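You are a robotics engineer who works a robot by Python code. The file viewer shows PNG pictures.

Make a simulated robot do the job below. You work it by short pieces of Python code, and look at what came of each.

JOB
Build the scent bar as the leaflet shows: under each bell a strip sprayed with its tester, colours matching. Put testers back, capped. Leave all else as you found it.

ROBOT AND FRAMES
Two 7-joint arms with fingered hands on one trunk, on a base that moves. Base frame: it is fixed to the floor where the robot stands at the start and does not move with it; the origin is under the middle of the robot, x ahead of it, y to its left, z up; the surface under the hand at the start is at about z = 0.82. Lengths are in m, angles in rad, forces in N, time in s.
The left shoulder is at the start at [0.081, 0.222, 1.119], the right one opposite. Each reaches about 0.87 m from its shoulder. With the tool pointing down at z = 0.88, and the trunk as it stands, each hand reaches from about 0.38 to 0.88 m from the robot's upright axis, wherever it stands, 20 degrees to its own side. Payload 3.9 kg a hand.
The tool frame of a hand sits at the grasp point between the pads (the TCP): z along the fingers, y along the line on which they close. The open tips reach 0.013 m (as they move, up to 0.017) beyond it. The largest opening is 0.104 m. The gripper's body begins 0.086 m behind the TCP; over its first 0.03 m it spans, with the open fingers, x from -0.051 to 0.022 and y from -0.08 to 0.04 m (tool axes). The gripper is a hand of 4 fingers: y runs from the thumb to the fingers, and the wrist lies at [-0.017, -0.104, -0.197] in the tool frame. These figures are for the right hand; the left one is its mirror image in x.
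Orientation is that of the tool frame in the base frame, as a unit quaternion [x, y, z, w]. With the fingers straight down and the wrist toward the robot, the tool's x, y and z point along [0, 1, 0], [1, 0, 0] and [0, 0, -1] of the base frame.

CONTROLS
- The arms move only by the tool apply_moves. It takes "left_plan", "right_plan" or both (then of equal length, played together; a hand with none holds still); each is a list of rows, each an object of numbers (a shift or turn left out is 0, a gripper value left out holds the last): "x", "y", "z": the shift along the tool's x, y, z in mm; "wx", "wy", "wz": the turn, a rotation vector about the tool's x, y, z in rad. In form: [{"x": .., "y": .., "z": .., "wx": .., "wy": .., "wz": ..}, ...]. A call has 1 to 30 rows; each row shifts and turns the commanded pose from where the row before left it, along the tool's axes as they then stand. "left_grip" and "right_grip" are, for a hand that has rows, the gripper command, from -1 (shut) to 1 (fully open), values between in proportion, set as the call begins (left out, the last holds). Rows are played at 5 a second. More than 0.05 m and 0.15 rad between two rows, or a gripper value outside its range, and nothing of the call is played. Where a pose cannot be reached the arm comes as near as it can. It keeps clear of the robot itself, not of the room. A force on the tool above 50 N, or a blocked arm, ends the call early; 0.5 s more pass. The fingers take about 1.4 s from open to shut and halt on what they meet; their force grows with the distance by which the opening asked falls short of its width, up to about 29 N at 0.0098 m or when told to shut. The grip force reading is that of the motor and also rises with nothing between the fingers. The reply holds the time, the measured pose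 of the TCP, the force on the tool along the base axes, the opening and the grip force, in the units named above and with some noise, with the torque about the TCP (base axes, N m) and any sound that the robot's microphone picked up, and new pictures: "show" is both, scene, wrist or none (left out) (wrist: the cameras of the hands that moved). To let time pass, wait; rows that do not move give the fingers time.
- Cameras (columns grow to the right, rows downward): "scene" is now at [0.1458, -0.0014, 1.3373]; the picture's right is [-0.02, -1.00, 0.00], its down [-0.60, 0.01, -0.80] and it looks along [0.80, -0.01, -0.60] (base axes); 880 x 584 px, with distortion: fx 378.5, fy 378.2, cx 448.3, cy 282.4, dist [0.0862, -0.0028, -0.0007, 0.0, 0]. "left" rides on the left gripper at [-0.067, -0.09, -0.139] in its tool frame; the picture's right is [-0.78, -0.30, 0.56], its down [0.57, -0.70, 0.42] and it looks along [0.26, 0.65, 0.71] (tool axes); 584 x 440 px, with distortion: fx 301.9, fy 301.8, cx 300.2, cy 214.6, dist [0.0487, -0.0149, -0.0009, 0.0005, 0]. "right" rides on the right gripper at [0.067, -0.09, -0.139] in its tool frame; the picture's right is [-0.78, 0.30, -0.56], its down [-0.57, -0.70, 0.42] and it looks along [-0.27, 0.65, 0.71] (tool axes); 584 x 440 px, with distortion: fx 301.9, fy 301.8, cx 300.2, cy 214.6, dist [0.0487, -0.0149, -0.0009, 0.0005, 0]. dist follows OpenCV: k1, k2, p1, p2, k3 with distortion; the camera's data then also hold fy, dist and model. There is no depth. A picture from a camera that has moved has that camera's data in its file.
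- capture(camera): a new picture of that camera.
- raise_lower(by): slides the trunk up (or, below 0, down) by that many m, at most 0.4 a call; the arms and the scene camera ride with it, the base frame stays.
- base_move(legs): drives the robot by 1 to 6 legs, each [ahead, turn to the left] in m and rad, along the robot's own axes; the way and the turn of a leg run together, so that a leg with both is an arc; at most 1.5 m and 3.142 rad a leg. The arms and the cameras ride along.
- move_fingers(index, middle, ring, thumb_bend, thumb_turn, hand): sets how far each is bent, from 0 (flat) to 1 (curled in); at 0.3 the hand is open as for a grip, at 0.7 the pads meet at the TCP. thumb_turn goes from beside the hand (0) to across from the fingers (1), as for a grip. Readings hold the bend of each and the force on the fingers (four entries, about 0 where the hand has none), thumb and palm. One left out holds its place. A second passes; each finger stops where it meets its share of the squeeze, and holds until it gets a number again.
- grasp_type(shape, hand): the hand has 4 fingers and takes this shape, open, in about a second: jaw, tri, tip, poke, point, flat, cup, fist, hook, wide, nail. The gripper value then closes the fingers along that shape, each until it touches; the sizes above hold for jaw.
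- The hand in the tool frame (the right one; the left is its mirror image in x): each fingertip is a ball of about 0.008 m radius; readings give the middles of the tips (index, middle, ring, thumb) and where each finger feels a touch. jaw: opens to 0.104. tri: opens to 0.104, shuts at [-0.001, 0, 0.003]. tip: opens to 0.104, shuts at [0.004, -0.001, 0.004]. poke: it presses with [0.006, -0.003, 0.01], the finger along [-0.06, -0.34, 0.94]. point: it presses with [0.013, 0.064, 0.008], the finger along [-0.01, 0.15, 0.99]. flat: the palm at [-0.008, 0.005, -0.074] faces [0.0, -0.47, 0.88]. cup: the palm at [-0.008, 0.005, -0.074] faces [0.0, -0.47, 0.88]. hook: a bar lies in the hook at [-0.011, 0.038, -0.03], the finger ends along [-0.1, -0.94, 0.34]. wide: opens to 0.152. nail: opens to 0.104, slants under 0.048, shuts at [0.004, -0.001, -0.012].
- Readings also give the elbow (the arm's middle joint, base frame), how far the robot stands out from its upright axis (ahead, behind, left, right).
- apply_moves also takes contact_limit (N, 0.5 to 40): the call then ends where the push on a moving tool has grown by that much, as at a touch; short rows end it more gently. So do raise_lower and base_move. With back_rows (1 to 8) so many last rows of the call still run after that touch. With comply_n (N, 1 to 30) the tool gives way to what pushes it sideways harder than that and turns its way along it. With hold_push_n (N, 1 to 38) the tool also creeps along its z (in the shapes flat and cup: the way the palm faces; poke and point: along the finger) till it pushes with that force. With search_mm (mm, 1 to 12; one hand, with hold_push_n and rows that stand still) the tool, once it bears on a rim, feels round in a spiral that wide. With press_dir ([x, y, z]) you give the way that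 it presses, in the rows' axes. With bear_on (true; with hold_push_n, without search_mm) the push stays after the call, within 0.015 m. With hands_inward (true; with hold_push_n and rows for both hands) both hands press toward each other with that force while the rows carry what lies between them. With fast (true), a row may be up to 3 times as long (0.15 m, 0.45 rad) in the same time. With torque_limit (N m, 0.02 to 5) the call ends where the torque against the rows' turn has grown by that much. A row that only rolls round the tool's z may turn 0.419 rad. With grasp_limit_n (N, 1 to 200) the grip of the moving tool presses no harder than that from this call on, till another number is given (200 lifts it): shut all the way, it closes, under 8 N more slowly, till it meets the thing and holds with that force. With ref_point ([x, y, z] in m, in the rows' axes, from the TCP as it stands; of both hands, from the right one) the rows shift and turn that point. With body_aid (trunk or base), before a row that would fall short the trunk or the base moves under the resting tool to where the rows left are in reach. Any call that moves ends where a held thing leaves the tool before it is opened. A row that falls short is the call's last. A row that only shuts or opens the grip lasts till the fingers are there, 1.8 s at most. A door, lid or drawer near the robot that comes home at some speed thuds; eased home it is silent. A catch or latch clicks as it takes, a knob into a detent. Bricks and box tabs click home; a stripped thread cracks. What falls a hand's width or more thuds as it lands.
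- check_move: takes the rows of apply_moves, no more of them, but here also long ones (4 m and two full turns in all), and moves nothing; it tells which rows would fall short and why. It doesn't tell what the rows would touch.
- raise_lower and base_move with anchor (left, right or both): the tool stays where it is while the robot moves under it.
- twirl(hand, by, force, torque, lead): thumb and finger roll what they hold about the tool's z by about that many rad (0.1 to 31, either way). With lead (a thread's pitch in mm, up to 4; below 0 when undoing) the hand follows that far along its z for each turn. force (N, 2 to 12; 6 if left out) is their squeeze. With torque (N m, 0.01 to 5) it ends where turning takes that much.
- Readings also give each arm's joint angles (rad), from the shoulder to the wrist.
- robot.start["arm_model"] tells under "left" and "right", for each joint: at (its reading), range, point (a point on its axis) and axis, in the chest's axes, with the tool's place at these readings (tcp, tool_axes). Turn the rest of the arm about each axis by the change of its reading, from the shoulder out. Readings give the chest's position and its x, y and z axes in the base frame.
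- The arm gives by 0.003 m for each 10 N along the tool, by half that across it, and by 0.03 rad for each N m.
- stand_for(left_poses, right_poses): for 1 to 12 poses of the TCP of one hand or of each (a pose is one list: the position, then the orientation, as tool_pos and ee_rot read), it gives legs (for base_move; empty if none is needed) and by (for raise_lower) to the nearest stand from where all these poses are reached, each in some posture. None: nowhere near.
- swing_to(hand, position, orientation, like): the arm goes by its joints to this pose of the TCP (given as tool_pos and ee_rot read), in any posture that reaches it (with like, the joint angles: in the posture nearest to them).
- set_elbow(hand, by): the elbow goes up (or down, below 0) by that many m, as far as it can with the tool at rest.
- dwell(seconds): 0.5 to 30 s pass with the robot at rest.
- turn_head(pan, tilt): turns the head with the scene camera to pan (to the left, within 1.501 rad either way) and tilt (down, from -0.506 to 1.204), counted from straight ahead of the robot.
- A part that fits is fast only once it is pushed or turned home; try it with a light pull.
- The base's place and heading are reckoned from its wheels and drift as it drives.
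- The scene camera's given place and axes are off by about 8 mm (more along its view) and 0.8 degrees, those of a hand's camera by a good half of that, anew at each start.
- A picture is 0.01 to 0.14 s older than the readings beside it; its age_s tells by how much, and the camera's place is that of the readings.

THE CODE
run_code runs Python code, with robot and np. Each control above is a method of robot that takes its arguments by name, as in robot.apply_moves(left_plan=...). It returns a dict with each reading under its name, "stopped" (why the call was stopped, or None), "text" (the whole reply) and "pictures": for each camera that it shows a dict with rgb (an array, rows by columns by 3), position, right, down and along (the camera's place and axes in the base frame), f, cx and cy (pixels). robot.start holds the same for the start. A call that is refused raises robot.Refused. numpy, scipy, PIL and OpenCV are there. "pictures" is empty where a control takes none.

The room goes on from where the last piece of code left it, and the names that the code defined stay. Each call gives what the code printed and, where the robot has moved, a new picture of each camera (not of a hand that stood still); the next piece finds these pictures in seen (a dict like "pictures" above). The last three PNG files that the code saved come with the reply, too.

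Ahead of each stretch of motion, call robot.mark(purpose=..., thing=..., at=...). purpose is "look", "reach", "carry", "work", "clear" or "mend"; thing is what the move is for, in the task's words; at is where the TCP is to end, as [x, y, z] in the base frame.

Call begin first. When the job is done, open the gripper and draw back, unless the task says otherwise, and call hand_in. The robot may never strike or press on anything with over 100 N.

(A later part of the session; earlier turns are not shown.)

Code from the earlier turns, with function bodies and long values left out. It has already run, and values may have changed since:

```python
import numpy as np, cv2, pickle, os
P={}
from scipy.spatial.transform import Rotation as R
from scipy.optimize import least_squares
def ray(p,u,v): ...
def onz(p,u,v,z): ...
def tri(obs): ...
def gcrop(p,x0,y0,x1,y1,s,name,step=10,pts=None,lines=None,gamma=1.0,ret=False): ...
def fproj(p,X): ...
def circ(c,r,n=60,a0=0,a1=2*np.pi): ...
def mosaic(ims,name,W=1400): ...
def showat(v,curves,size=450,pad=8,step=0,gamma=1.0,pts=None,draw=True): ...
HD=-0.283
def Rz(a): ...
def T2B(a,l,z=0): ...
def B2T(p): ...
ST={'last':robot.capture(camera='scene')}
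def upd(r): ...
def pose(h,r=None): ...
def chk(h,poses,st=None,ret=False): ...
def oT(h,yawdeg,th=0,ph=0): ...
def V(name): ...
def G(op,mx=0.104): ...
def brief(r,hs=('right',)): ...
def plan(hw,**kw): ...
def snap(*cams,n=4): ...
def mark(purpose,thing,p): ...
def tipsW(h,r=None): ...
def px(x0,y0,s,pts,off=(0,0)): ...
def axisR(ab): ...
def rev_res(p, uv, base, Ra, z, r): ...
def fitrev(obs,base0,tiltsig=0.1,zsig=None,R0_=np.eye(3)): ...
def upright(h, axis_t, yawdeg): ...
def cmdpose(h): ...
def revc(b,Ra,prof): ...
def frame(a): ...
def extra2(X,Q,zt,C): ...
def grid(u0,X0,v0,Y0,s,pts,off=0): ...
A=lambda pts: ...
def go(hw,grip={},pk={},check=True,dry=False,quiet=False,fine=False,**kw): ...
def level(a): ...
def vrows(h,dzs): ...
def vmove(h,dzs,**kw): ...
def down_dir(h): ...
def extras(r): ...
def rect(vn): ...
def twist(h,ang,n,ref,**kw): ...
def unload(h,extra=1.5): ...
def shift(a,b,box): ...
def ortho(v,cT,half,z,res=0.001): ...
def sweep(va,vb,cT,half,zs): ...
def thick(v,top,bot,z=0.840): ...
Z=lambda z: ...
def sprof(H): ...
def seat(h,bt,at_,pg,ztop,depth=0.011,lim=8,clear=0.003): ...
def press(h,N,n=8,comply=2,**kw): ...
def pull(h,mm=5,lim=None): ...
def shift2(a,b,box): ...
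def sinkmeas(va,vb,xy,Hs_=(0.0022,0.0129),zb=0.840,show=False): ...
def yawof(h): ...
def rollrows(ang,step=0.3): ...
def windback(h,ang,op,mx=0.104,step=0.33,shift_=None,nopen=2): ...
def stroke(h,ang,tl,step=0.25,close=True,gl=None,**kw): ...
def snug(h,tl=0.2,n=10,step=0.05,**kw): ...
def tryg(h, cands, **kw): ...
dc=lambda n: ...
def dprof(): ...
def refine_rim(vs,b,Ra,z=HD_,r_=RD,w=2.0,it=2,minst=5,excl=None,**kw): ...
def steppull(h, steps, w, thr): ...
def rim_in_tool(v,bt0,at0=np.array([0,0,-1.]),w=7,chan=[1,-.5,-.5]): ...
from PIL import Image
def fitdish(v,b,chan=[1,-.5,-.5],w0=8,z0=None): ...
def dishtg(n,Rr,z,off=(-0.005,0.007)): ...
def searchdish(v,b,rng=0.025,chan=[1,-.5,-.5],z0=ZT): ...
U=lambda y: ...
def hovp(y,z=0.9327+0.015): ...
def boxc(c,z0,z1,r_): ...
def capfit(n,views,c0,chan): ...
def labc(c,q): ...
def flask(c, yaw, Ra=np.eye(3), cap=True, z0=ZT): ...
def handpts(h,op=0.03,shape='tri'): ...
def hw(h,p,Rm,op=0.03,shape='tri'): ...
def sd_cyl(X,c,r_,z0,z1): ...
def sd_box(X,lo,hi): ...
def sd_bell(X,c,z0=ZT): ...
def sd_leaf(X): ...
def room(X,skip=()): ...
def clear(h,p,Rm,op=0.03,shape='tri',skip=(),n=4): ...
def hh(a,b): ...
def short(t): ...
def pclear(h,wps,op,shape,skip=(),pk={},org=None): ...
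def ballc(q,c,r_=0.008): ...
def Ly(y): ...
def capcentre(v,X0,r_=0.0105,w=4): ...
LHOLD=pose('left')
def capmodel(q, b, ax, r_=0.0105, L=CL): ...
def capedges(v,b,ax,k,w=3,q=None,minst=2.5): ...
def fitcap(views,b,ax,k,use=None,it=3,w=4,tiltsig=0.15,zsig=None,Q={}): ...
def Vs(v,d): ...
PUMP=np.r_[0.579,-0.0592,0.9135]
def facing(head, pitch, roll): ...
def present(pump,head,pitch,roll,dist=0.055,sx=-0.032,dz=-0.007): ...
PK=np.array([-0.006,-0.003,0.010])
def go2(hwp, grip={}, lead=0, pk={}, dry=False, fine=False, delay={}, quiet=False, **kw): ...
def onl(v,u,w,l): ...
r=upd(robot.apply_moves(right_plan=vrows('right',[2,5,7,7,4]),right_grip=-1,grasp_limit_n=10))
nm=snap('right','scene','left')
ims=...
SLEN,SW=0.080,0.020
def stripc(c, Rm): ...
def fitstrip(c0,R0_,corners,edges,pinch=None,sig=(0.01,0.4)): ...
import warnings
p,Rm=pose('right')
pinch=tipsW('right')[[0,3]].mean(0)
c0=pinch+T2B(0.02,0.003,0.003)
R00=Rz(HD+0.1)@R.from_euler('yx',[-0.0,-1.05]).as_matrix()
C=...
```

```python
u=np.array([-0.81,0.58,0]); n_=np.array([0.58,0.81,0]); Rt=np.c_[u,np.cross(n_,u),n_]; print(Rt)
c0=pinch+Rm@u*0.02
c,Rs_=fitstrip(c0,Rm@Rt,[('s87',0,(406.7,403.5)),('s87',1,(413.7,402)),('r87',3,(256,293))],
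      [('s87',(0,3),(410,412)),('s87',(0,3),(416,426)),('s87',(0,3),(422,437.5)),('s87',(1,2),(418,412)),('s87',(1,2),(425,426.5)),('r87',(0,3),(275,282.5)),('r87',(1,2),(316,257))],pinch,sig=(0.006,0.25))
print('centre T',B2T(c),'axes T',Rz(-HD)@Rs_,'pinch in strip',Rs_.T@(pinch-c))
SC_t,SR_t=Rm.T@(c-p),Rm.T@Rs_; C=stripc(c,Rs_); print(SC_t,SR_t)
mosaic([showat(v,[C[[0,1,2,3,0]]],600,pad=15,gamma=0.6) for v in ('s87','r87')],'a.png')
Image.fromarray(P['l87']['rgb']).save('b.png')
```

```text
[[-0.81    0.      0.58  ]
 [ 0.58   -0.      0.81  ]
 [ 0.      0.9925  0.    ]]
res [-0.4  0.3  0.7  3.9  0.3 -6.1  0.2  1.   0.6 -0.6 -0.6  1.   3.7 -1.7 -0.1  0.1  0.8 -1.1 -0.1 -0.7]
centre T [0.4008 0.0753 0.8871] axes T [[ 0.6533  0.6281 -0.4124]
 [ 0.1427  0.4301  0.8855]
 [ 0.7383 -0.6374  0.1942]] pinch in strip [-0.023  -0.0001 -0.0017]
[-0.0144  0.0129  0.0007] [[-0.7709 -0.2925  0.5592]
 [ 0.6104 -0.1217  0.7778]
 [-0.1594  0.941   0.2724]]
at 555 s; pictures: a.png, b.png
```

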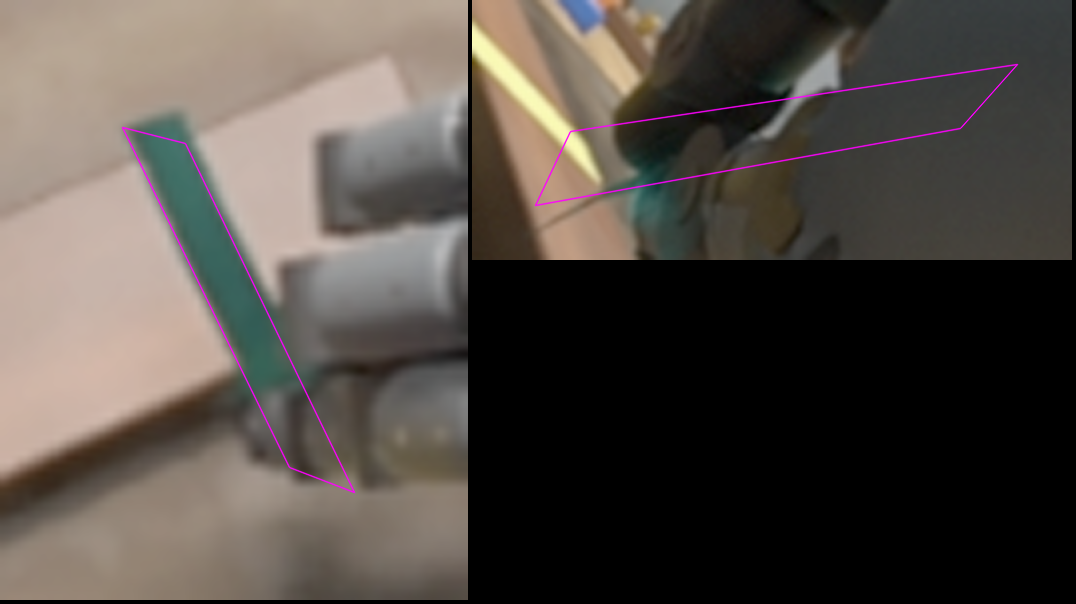

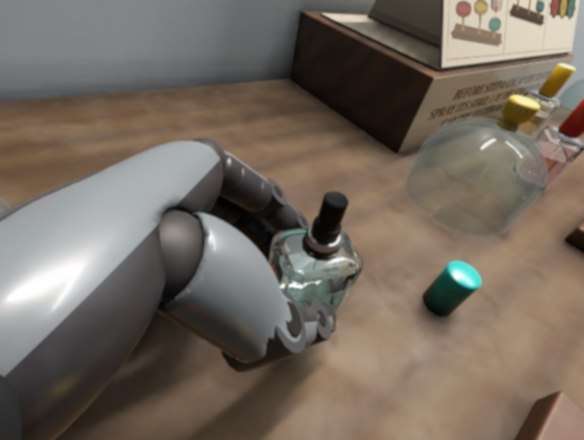

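```python
PIN=np.array([0.0025,-0.0025,0.004]); UT=np.array([-0.81,0.58,0.0]); NT=np.array([0.58,0.81,0.0])
def present(pump,head,yaw,th=0,ph=0,dist=0.055,s=0.028,dz=-0.007):
    Rm=oT('right',yaw,th,ph); t=pump+T2B(np.cos(np.radians(head)),np.sin(np.radians(head)))*dist+[0,0,dz]
    return t-Rm@(PIN+UT*s),Rm
p0,R0c=pose('right')
for yaw,th,ph in [(95,0,0),(100,8,6),(110,8,6),(120,8,6),(110,15,10)]:
    pp,Rp=present(PUMP,-20,yaw,th,ph,0.06)
    out=[]
    for yl,tl,pl_ in [(-10,15,20),(-30,15,20),(-50,15,20),(-30,30,20)]:
        Rl=oT('left',yl,tl,pl_); pl=PUMP-Rl@PK
        out.append(((yl,tl),hh(('left',pl,Rl,0.0,'tip'),('right',pp,Rp,0.0,'tip'))))
    print(yaw,th,ph,B2T(pp),'u',B2T(Rp@UT),clear('right',pp,Rp,0.0,'tip',n=2),out,hh(('left',*LHOLD,0.032,'tri'),('right',pp,Rp,0.0,'tip')),short(chk('right',[(T2B(0.5,0.02,0.95),oT('right',95,-5,15)),(pp,Rp)])))
```

```text
95 0 0 [0.61   0.0689 0.9105] u [0.7564 0.6484 0.    ] [('table', 80), ('leaf', 107)] [((-10, 15), (-5, 7, 4)), ((-30, 15), (-8, 6, 3)), ((-50, 15), (-11, 4, 2)), ((-30, 30), (-6, 7, 4))] (27, 6, 9) ok
100 8 6 [0.6122 0.0668 0.9118] u [ 0.6877  0.719  -0.0515] [('leaf', 75), ('table', 81)] [((-10, 15), (3, 6, 4)), ((-30, 15), (0, 6, 4)), ((-50, 15), (-2, 14, 4)), ((-30, 30), (2, 6, 4))] (31, 6, 9) ok
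110 8 6 [0.6155 0.0642 0.9118] u [ 0.5524  0.8274 -0.0515] [('leaf', 72), ('table', 81)] [((-10, 15), (6, 6, 4)), ((-30, 15), (3, 6, 4)), ((-50, 15), (0, 6, 4)), ((-30, 30), (6, 6, 4))] (34, 6, 9) ok
120 8 6 [0.6192 0.0622 0.9118] u [ 0.4004  0.9108 -0.0515] [('leaf', 76), ('table', 81)] [((-10, 15), (10, 6, 4)), ((-30, 15), (6, 6, 4)), ((-50, 15), (2, 14, 13)), ((-30, 30), (11, 6, 4))] (35, 2, 24) ok
110 15 10 [0.6167 0.0638 0.9131] u [ 0.5274  0.8385 -0.1057] [('leaf', 56), ('table', 82)] [((-10, 15), (12, 6, 4)), ((-30, 15), (8, 6, 4)), ((-50, 15), (3, 14, 4)), ((-30, 30), (11, 6, 4))] (36, 6, 9) ok
at 555 s; pictures: scene
```

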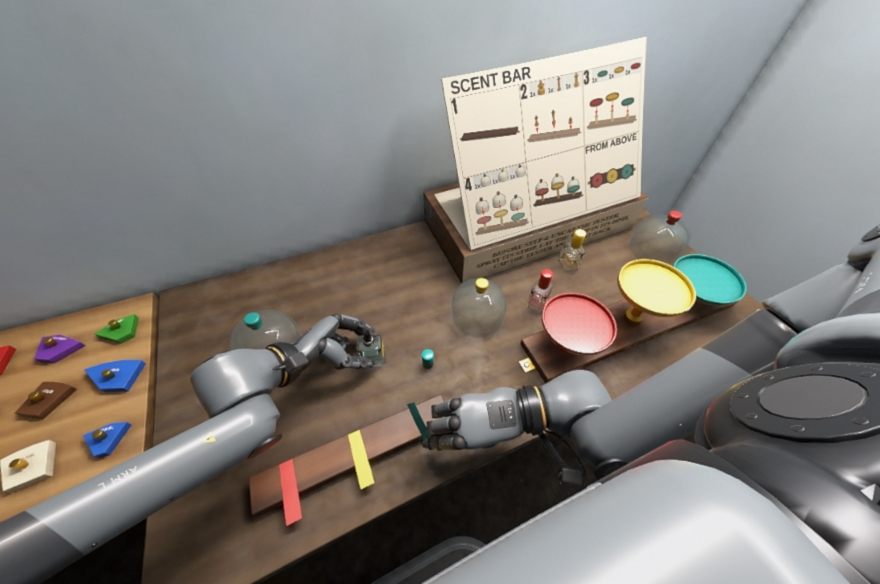

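```python
pp,Rp=present(PUMP,-20,115,12,8,0.066,0.03)
for yl,tl,ph in [(-10,25,25),(-10,30,30),(0,25,25),(-20,25,30)]:
    Rl=oT('left',yl,tl,ph); pl=PUMP-Rl@PK; fd=Rl@np.array([0.06,-0.34,0.94])
    print(yl,tl,ph,hh(('left',pl,Rl,0.0,'tip'),('right',pp,Rp,0.0,'tip')),hh(('left',pl+[0,0,0.02],Rl,0.0,'tip'),('right',pp,Rp,0.0,'tip')),np.degrees(np.arccos(-fd[2])))
RL=oT('left',-10,25,25); pl=PUMP-RL@PK
prel=pl+T2B(-0.03,0.02,0.045)
wl=[(LHOLD[0]-LHOLD[1][:,2]*0.035+[0,0,0.025],LHOLD[1]),(prel,RL)]
wr=[(p0+T2B(0.02,-0.005,0.045),oT('right',92,-12,28)),(T2B(0.53,0.0,0.945),oT('right',103,4,12)),(T2B(0.615,0.035,0.925),Rp),(pp,Rp)]
ps_=go2({'left':wl,'right':wr},lead=0,delay={'left':7},pk=dict(v=0.13,w=0.5,rad=0.025),dry=True)
print([hh(('left',*a,0.06,'tri'),('right',*b,0.0,'tip'))[0] for a,b in zip(ps_['left'],ps_['right'])])
print('open left at end',hh(('left',prel,RL,0.104,'tri'),('right',pp,Rp,0.0,'tip')))
print(pclear('right',wr,0.0,'tip'),pclear('left',wl,0.06,'tri'))
cB=B2T(PUMP)
def tobottle(h,p,Rm,op,shape):
    X,r_=hw(h,p,Rm,op,shape); return round((sd_cyl(X,cB,0.006,0.88,0.914)-r_).min()*1000)
print([tobottle('left',*a,0.06,'tri') for a in ps_['left']])
```

```text
-10 25 25 (24, 6, 4) (21, 8, 4) 20.152041726334897
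-10 30 30 (27, 7, 4) (24, 8, 4) 25.7127149997512
0 25 25 (26, 7, 4) (23, 8, 4) 20.152041726334932
-20 25 30 (24, 7, 4) (22, 8, 4) 21.60376057677125
DRY 17 every row is in reach
[142, 132, 123, 114, 108, 106, 108, 120, 116, 103, 84, 61, 45, 43, 41, 39, 39]
open left at end (30, 9, 2)
[('rack', 21), ('table', 41), ('dishR', 45), ('leaf', 48)] [('table', 15), ('bellT', 34), ('rack', 78), ('bellY', 146)]
[29, 29, 29, 29, 29, 29, 29, 27, 27, 27, 24, 25, 30, 38, 47, 56, 59]
at 555 s; pictures: scene
```

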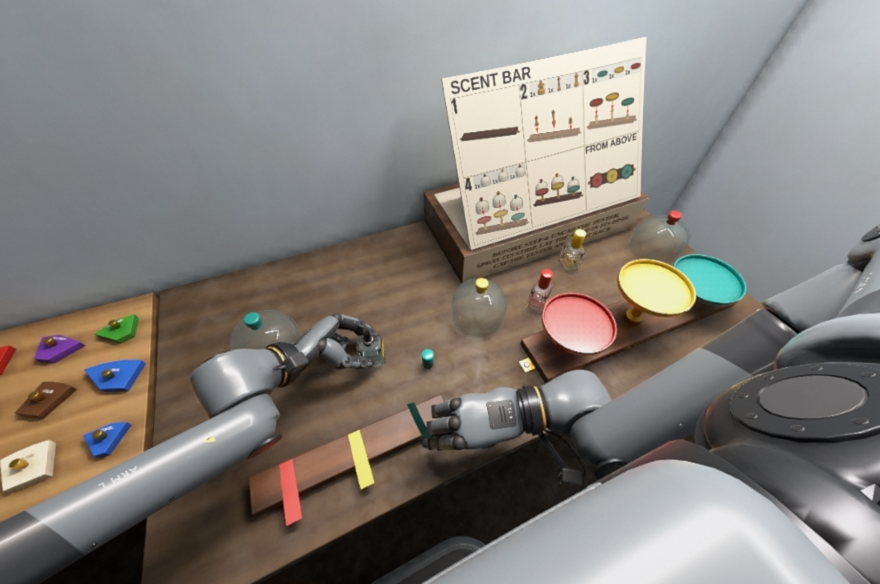

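```python
mark('carry','teal strip',pp)
r=go2({'left':wl,'right':wr},grip={'left':G(0.06)},delay={'left':7},pk=dict(v=0.13,w=0.5,rad=0.025))
mark('reach','teal tester pump',pl)
r=upd(robot.grasp_type(shape='poke',hand='left')); brief(r,['left'])
nm=snap('scene','left','right',n=8)
```

```text
17 rows
left T [0.5438 0.1339 0.9648] B [ 0.5596 -0.0233  0.9648] F [-0.5, 0.3, -0.4] M [0.01, 0.01, 0.04] op 0.0608 gf 0.0 ff [0.1, 0.0, 0.1, 0.0, 0.0, 0.0]
   q [0.237, 0.777, -1.084, 2.224, -0.412, -0.801, 1.532] elbowT [0.2422 0.5651 1.0452] z [ 0.1604 -0.5484 -0.8207] tips [[-0.0106, 0.0362, 0.0046], [0.0114, 0.0378, 0.0041], [0.0294, -0.0068, -0.0547], [0.0004, -0.0386, 0.0031]]
right T [0.6221 0.0594 0.9119] B [ 0.6139 -0.1167  0.9119] F [-0.6, 0.4, 0.6] M [-0.02, -0.02, 0.0] op 0.0002 gf 9.2 ff [0.1, 0.0, 0.0, 0.0, 0.0, 0.1]
   q [1.475, 0.702, -2.173, 1.009, -0.141, 1.295, 1.134] elbowT [ 0.4568 -0.1525  1.261 ] z [-0.2317  0.0993 -0.9677] tips [[0.0068, 0.0025, 0.0045], [-0.0114, -0.0018, -0.0566], [-0.03, -0.0044, -0.0642], [-0.0023, -0.0068, 0.0026]]
t 558.4 stopped None chest z 1.2598 {"left joints allow a turn about the tool's z of": [5.934, -1.571], "right joints allow a turn about the tool's z of": [1.396, -4.538]}
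left T [0.5437 0.1341 0.9648] B [ 0.5595 -0.0231  0.9648] F [1.1, 0.3, 0.5] M [0.01, -0.01, 0.02] op 0.0 gf 0.1 ff [0.0, 0.0, 0.1, 0.0, 0.0, 0.0]
   q [0.237, 0.778, -1.082, 2.222, -0.412, -0.799, 1.534] elbowT [0.2377 0.5669 1.0454] z [ 0.1604 -0.5484 -0.8207] tips [[-0.0064, -0.0061, 0.0007], [0.0115, -0.0032, -0.044], [0.03, -0.0076, -0.0494], [-0.0182, 0.0031, -0.0335]]
t 560.0 stopped None chest z 1.2598 {}
views ['s88', 'l88', 'r88']
at 560 s; pictures: scene, right, left
```

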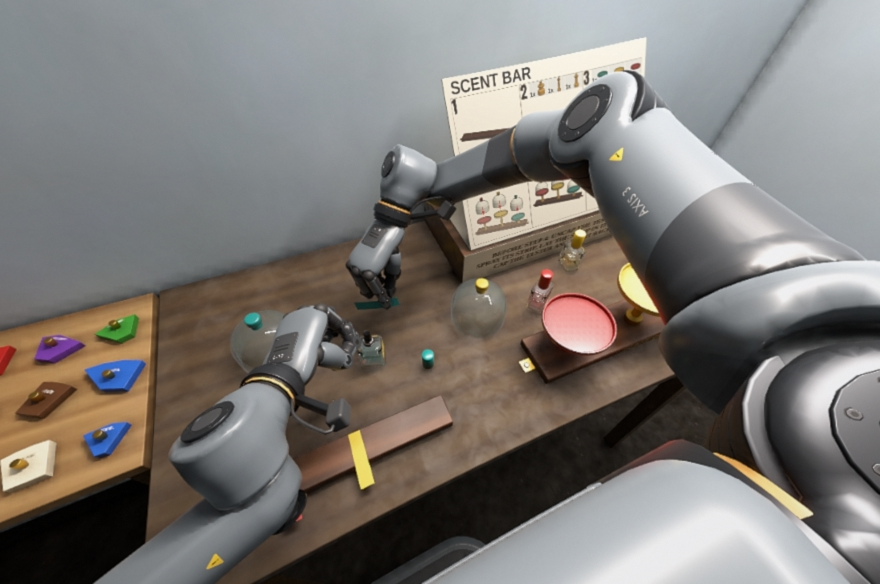

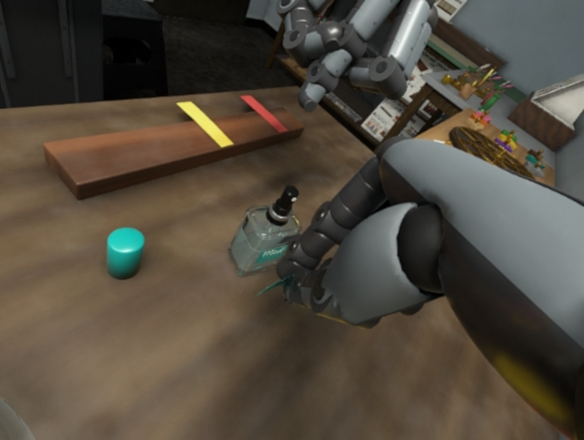

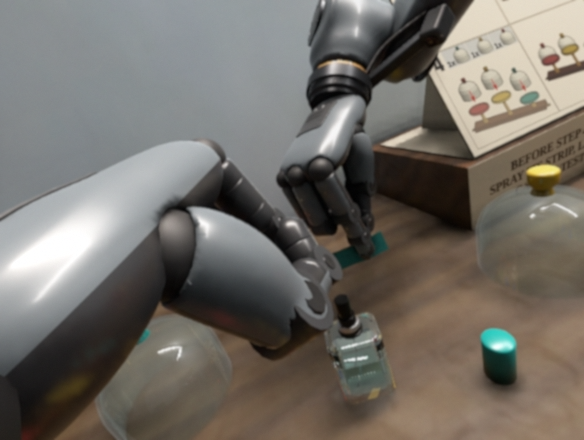

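```python
ims=[gcrop(P['r88'],222,175,312,305,7,None,10,ret=True,gamma=0.6),gcrop(P['l88'],315,220,400,340,7,None,10,ret=True,gamma=0.6),gcrop(P['s88'],345,285,410,370,10,None,10,ret=True,gamma=0.6)]
mosaic(ims,'a.png',1950)
```

```text
at 560 s; pictures: a.png
```

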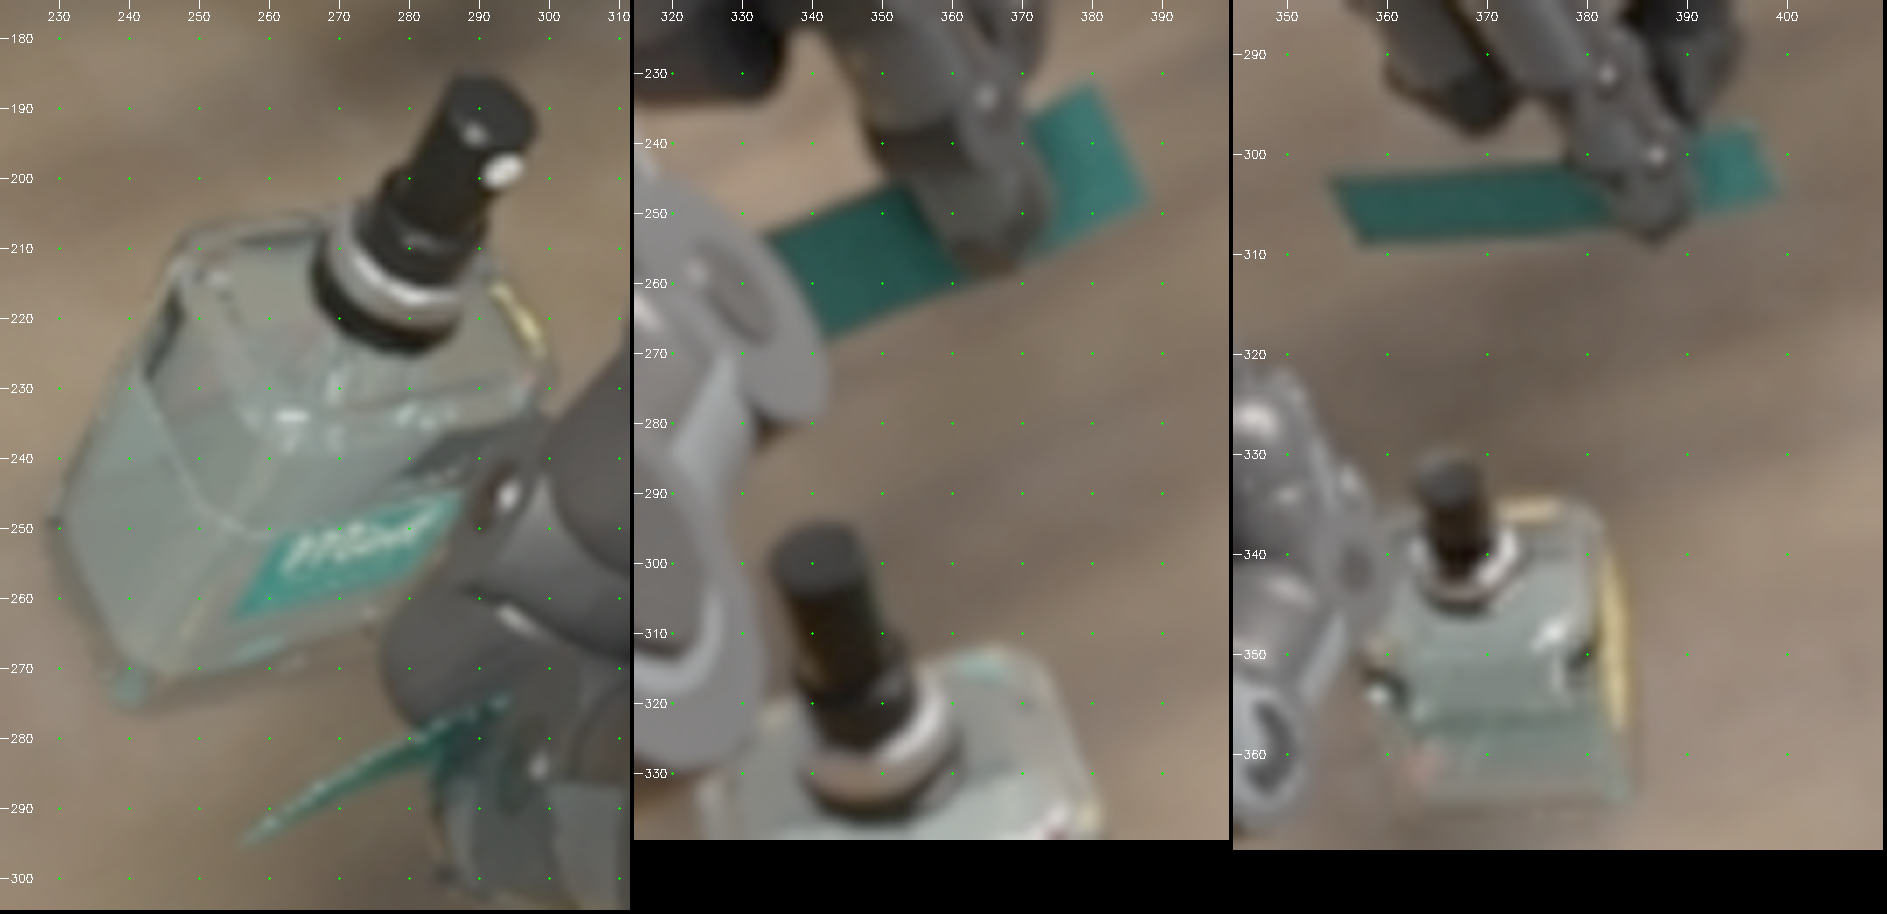

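```python
Xp,res=tri([(V('r88'),291.7,190.3),(V('l88'),340.7,299.5),(V('s88'),366.2,332.5)]); print('pump',Xp,B2T(Xp),res)
for v,q in (('r88',(291.7,190.3)),('l88',(340.7,299.5)),('s88',(366.2,332.5))): print(v,onz(V(v),*q,0.9135))
Xr=onz(V('r88'),291.7,190.3,0.9135)
o,d=ray(V('r88'),293.5,198.8); 
t=np.linspace(0.1,0.3,4000); Q_=o+t[:,None]*d; rr=np.linalg.norm(Q_[:,:2]-Xr[:2],axis=1); i=np.argmax(rr<0.0058); e=B2T(Q_[i]-Xr)
print('nozzle',e,np.degrees(np.arctan2(e[1],e[0])))
# label heading
A=onz(V('r88'),254.5,263,0.8415); B_=onz(V('r88'),261.5,251,0.8605); C_=onz(V('r88'),287.5,244.3,0.8605); e=B2T(C_-B_); print('label faces',np.degrees(np.arctan2(e[1],e[0]))-90)
for a,b in [((380,231),(396,296.7)),((387.7,248.7),(399.3,303.7))]:
    X,res=tri([(V('l88'),*a),(V('s88'),*b)]); print('near corner',B2T(X),res)
c,Rs_=fitstrip(pose('right')[0]+Rp@(PIN+UT*0.02),Rp@Rt,[('s88',1,(354,302.3)),('s88',0,(357.3,309.2)),('s88',2,(396,296.7)),('s88',3,(399.3,303.7)),('l88',2,(380,231)),('l88',3,(387.7,248.7)),('r88',3,(256.5,295))],[('l88',(1,2),(334,253)),('l88',(0,3),(341,268.7))],None,sig=(0.02,0.5))
p,Rm=pose('right'); print('centre',B2T(c),Rz(-HD)@Rs_,'tool',Rm.T@(c-p),Rm.T@Rs_); C=stripc(c,Rs_); print([B2T(x) for x in C])
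e=B2T(c-Xp); print('centre from pump',e,np.degrees(np.arctan2(e[1],e[0])))
mosaic([showat(v,[C[[0,1,2,3,0]]],600,pad=15,gamma=0.6) for v in ('s88','l88')],'a.png')
```

```text
pump [ 0.5804 -0.0577  0.9131] [0.5734 0.1066 0.9131] [array([-3. ,  0.5]), array([-1.5, -1.7]), array([-0.7,  0.2])]
r88 [ 0.5819 -0.0558  0.9135]
l88 [ 0.5778 -0.0568  0.9135]
s88 [ 0.5797 -0.0587  0.9135]
nozzle [ 0.0054 -0.0021 -0.0028] -21.13478542972688
label faces -17.13582044554397
near corner [0.6198 0.0365 0.9188] [array([-0.7, -0.2]), array([0.3, 0.2])]
near corner [0.6184 0.033  0.8977] [array([-0.3, -0.1]), array([0.1, 0.1])]
res [-0.6  0.3  0.4  0.4 -0.6  0.8 -0.4  1.1 -1.8  0.  -0.1 -0.4 -6.1  0.3  1.7  0.2  0.2 -0.1 -0.3 -0.3 -0.   0.3]
centre [0.6327 0.0718 0.9011] [[ 0.4147 -0.1932 -0.8847]
 [ 0.8724 -0.1766  0.4474]
 [-0.2433 -0.9575  0.097 ]] tool [-0.0174  0.0051  0.0083] [[-0.799   0.0445  0.5935]
 [ 0.5731 -0.2106  0.7873]
 [ 0.1599  0.9691  0.1428]]
[array([0.6473, 0.1049, 0.8818]), array([0.6512, 0.1085, 0.9009]), array([0.618 , 0.0387, 0.9204]), array([0.6142, 0.0351, 0.9012])]
centre from pump [ 0.0593 -0.0348 -0.012 ] -30.446314865876886
at 560 s; pictures: a.png
```

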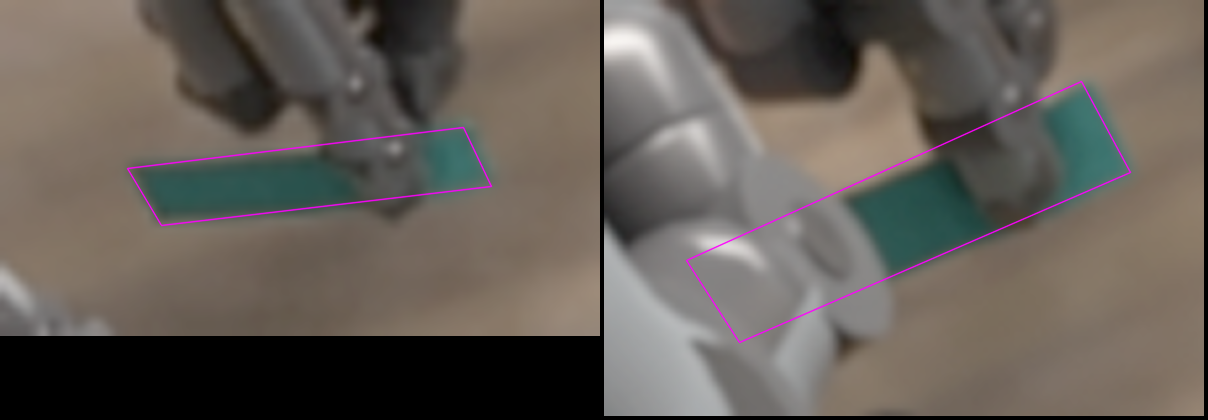

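```python
PUMP=np.array([0.580,-0.0577,0.9133])
TIPC=np.array(ST['last']['left_fingertips'][0])
fd=RL@np.array([0.06,-0.34,0.94])
def pokepose(pt,h_): return pt+[0,0,0.0085+h_]-np.r_[fd[:2]*0.003,0]-RL@TIPC
tl=pokepose(PUMP,0.006)
p,Rm=pose('right'); tr=p+T2B(0.001,0.004,0.0075)
print(hh(('left',tl,RL,0.0,'tip'),('right',tr,Rp,0.0,'tip')))
mark('reach','teal tester pump',tl)
r=go2({'left':[(tl+[0,0,0.018],RL),(tl,RL)],'right':[(tr,Rp)]},pk=dict(v=0.07,rad=0.012))
nm=snap('scene','left','right',n=6)
tp=tipsW('left')[0]; print(tp,tp-PUMP)
def pumpc(X): return [X+circ([0,0,0],0.0055,30),X+circ([0,0,-0.02],0.0055,30)]
mosaic([showat(v,pumpc(PUMP)+[ballc(V(v),tp,0.007)],550,pad=20,gamma=0.6) for v in nm],'a.png',1700)
```

```text
(15, 7, 4)
6 rows
left T [0.5806 0.1121 0.9295] B [ 0.5888 -0.0545  0.9295] F [-0.4, 0.5, 0.0] M [0.04, 0.03, -0.02] op 0.0 gf 0.0 ff [0.0, 0.1, 0.0, 0.0, 0.0, 0.0]
   q [0.281, 0.646, -1.08, 2.005, -0.431, -0.712, 1.543] elbowT [0.2555 0.5337 1.0274] z [ 0.1604 -0.5484 -0.8207] tips [[-0.0059, -0.01, -0.0009], [0.0113, -0.0043, -0.0453], [0.0306, -0.0065, -0.0537], [-0.0158, -0.0011, -0.0357]]
right T [0.6228 0.0628 0.9194] B [ 0.6156 -0.1136  0.9194] F [-0.8, 0.4, 0.1] M [-0.03, -0.05, 0.02] op 0.0002 gf 10.0 ff [0.0, 0.0, 0.0, 0.1, 0.1, 0.0]
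   q [1.489, 0.707, -2.169, 1.025, -0.145, 1.292, 1.147] elbowT [ 0.4586 -0.1509  1.2671] z [-0.2318  0.1015 -0.9675] tips [[0.0068, 0.0025, 0.0045], [-0.0114, -0.0018, -0.0566], [-0.03, -0.0044, -0.0642], [-0.0023, -0.0068, 0.0026]]
t 561.7 stopped None chest z 1.2598 {"left joints allow a turn about the tool's z of": [5.934, -1.396], "right joints allow a turn about the tool's z of": [1.396, -4.712]}
views ['s89', 'l89', 'r89']
[ 0.5772 -0.0543  0.9282] [-0.0028  0.0034  0.0149]
at 562 s; pictures: scene, right, left, a.png
```

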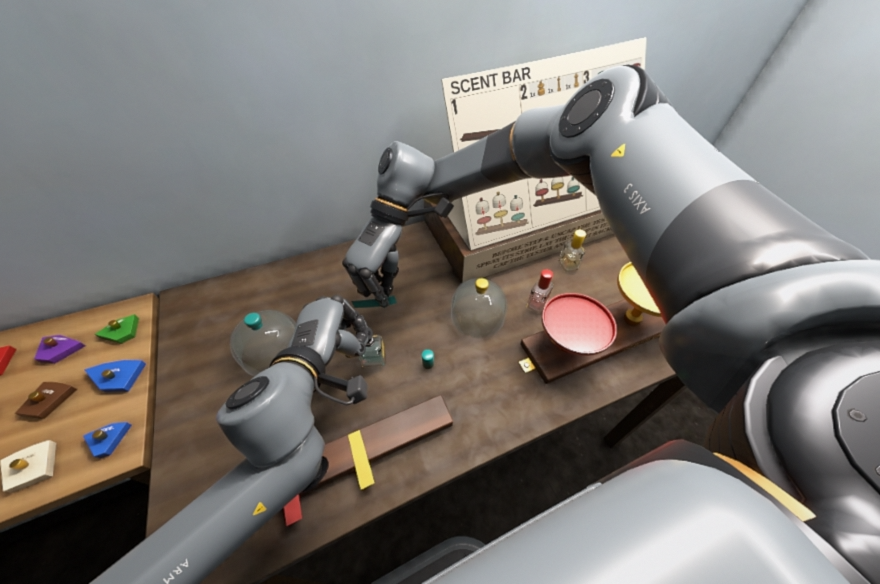

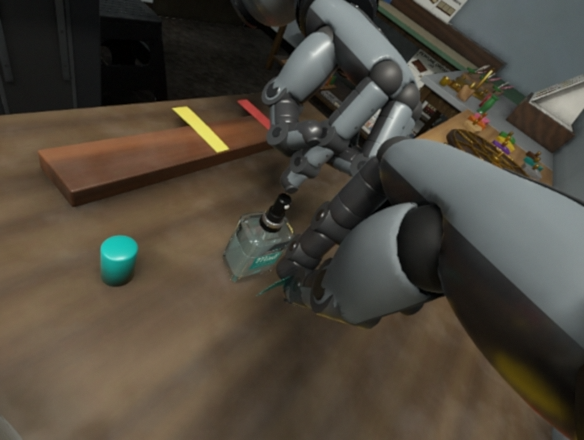

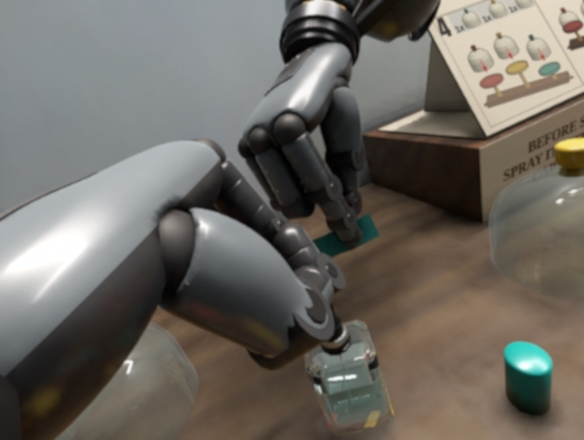

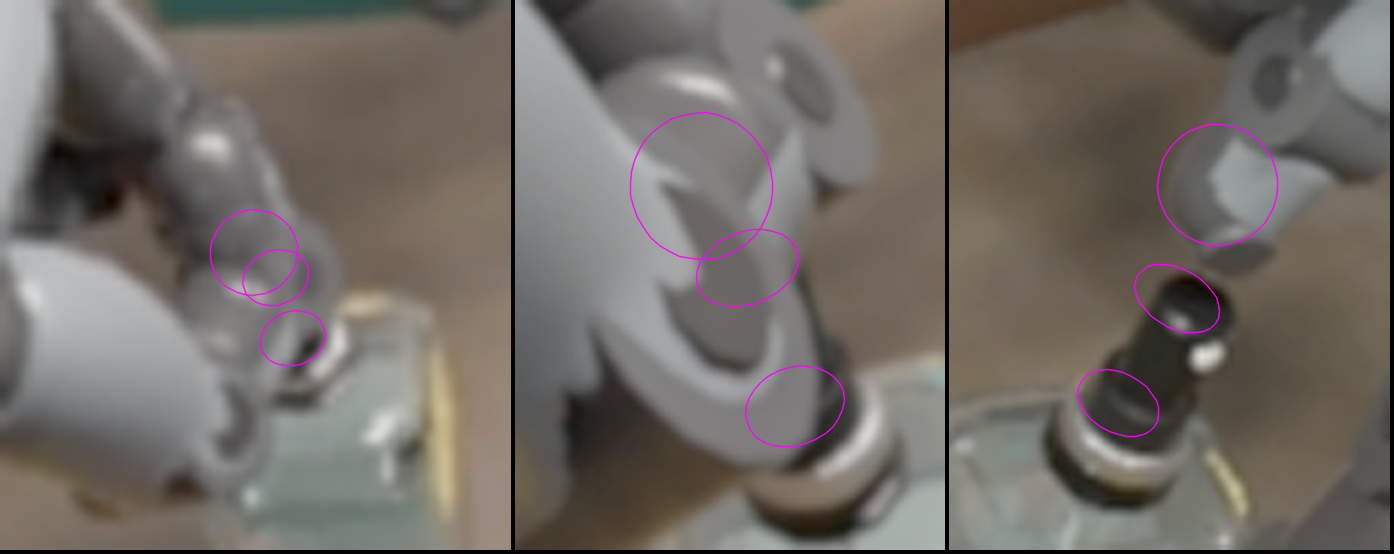

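```python
p,Rm=pose('left'); PRESSL=(p,Rm)
mark('work','teal tester pump',p+[0,0,-0.015])
r=upd(robot.apply_moves(left_plan=vrows('left',[-5,-5,-5,-5,-4,8,8,6]),contact_limit=14,back_rows=3,show='wrist')); brief(r,['left']); extras(r)
nm=snap('scene','left','right',n=6)
mosaic([gcrop(P[k],*b,s,None,10,ret=True,gamma=0.6) for k,b,s in (('l89',(295,200,400,300),6),(nm[1],(295,200,400,300),6),('s89',(340,280,410,330),9),(nm[0],(340,280,410,330),9),(nm[2],(222,155,322,305),4))],'a.png',1400)
```

```text
left T [0.5801 0.1132 0.9312] B [ 0.5886 -0.0533  0.9312] F [1.1, -0.1, 0.1] M [0.02, 0.01, 0.02] op 0.0 gf 0.2 ff [0.1, 0.0, 0.1, 0.0, 0.0, 0.0]
   q [0.286, 0.654, -1.082, 2.011, -0.424, -0.709, 1.548] elbowT [0.2554 0.536  1.0324] z [ 0.1557 -0.5527 -0.8187] tips [[-0.0054, -0.0098, -0.0018], [0.0113, -0.0043, -0.0453], [0.0306, -0.0065, -0.0537], [-0.0176, 0.001, -0.0343]]
t 564.2 stopped None chest z 1.26 {"left joints allow a turn about the tool's z of": [5.934, -1.396], 'a touch in row 6; it went on from row 7': '', 'heard': 'click'}
['a touch in row 6; it went on from row 7', 'heard: click']
views ['s90', 'l90', 'r90']
at 564 s; pictures: scene, a.png
```

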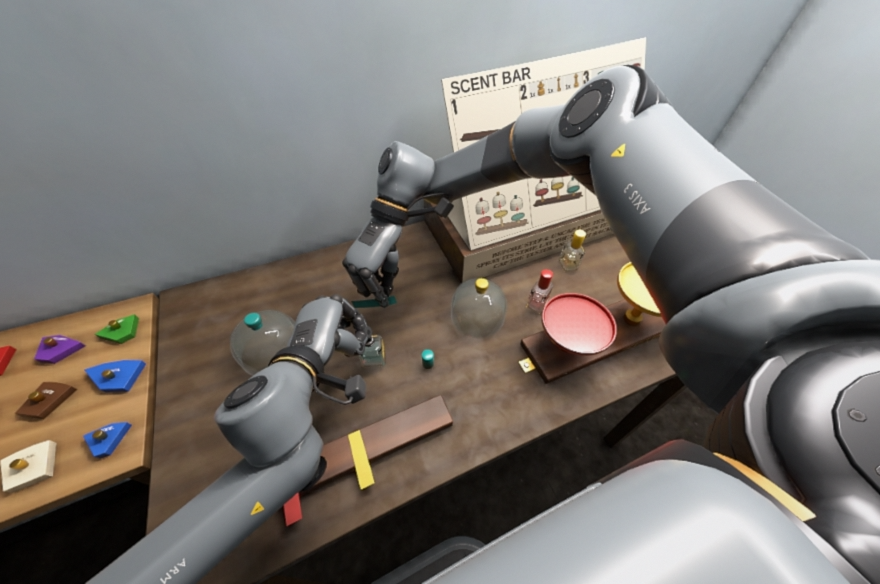

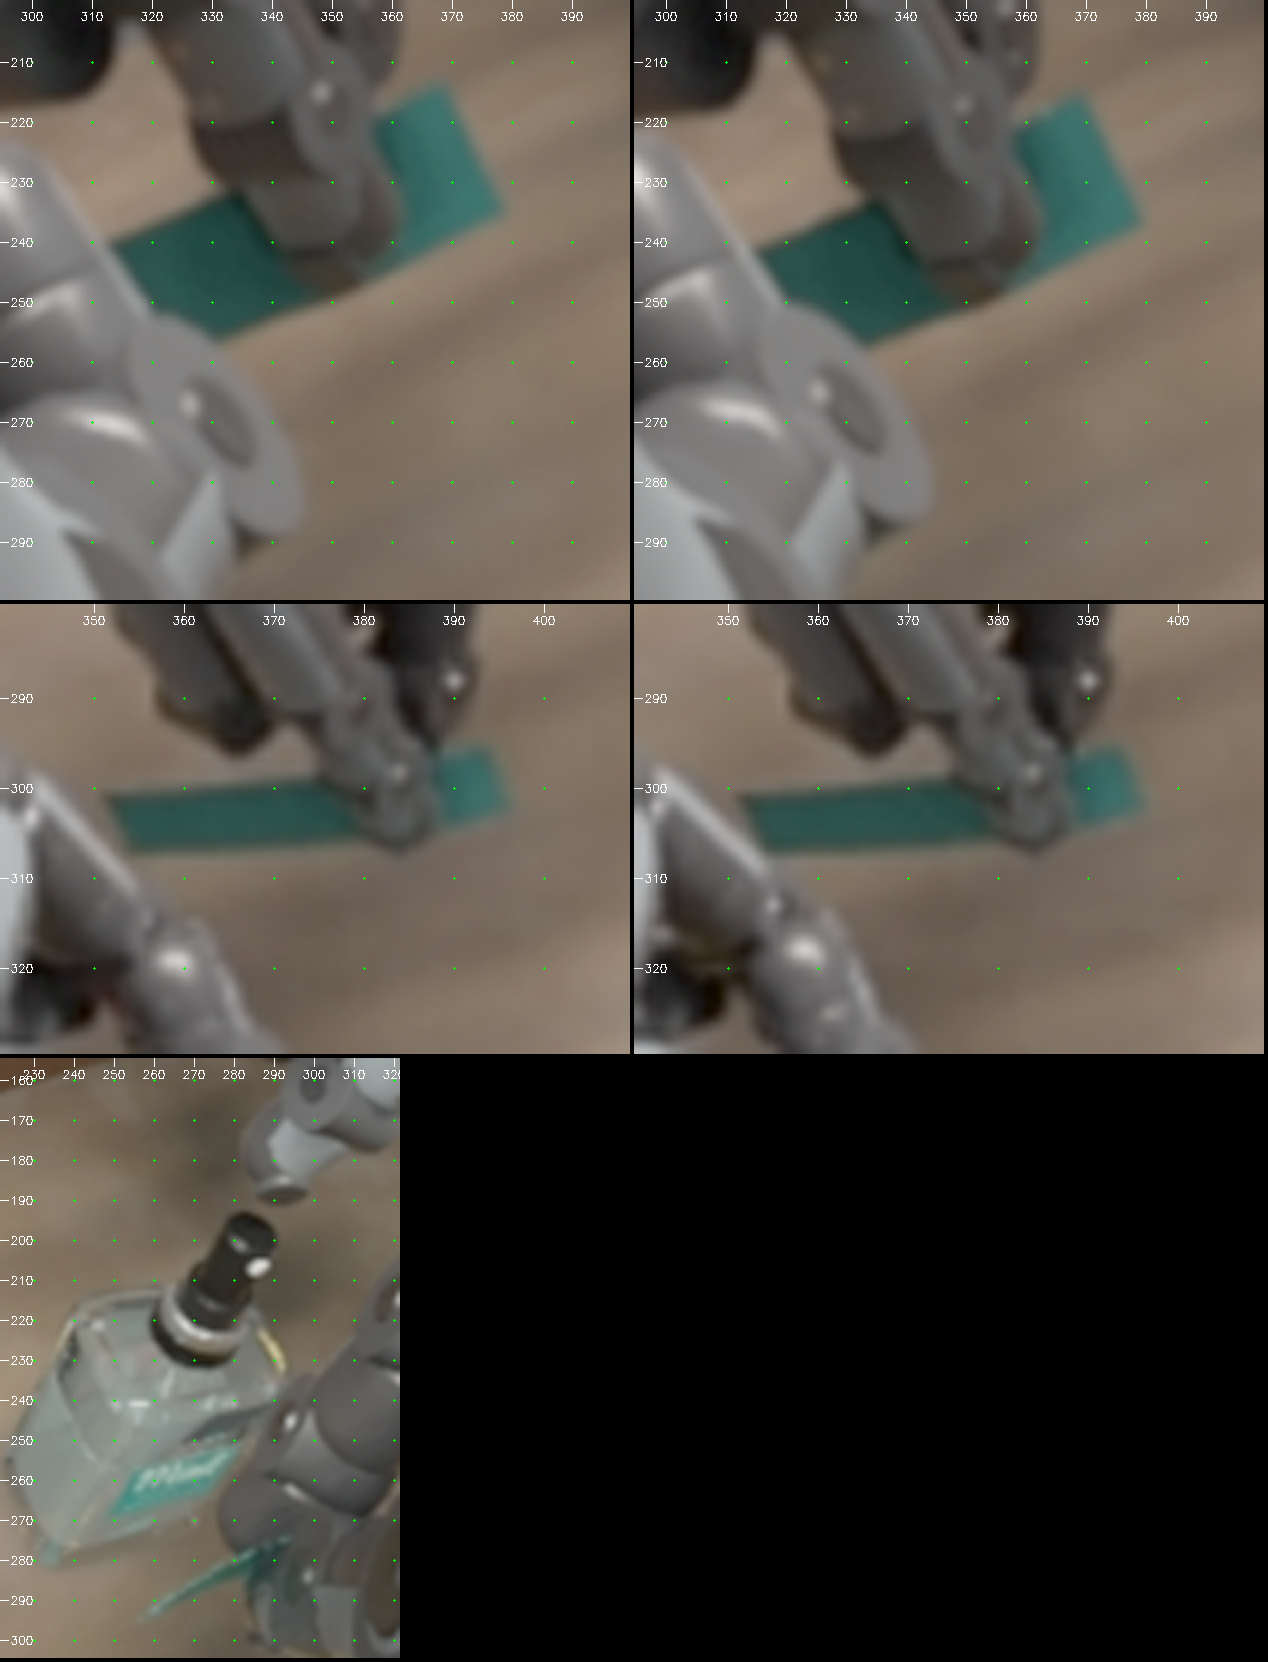

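```python
print(r['text'][-400:])
a=P['s89']['rgb'].astype(float); b=P['s90']['rgb'].astype(float)
for x0,x1 in [(355,360),(360,365),(365,370),(370,375),(389,394)]:
    y0=302 if x0<380 else 297
    print(x0,a[y0:y0+3,x0:x1].mean((0,1)).round(1),b[y0:y0+3,x0:x1].mean((0,1)).round(1))
print('ref',a[320:330,380:395].mean((0,1)).round(1),b[320:330,380:395].mean((0,1)).round(1))
D=lambda a,b:np.clip(128+6*(b-a*(b.mean()/a.mean())),0,255).astype(np.uint8)
ims=[cv2.resize(D(a,b)[230:400,300:470],None,fx=4,fy=4,interpolation=cv2.INTER_NEAREST),D(P['r89']['rgb'].astype(float),P['r90']['rgb'].astype(float))]
for k,q in r['pictures'].items(): ims.append(q['rgb'])
mosaic(ims,'a.png',1400)
```

```text
oints allow a turn about the tool's z of: [5.934, -1.396]
a touch in row 6; it went on from row 7
trunk travel left (down, up): [-0.712, 0.228]
robot x, y, heading: [0.1309, 0.1314, -0.278]
stands out: [0.691, 0.235, 0.445, 0.392]
chest position: [0.132, 0.1307, 1.26]
chest axes: [[0.9622, -0.2724, -0.0001], [0.2724, 0.9622, -0.0001], [0.0001, 0.0, 1.0]]
head pan, tilt: [-0.421, 0.88]
heard: click
355 [14.8 38.3 34.2] [14.9 37.8 33.5]
360 [14.5 39.7 35.3] [14.2 38.5 34.7]
365 [14.2 39.3 35. ] [14.  38.6 34.5]
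370 [13.3 37.2 33.1] [13.1 36.4 32.4]
389 [22.9 54.1 50.4] [22.8 53.1 49.4]
ref [80.1 65.6 52.6] [79.9 65.4 52.4]
at 564 s; pictures: a.png
```

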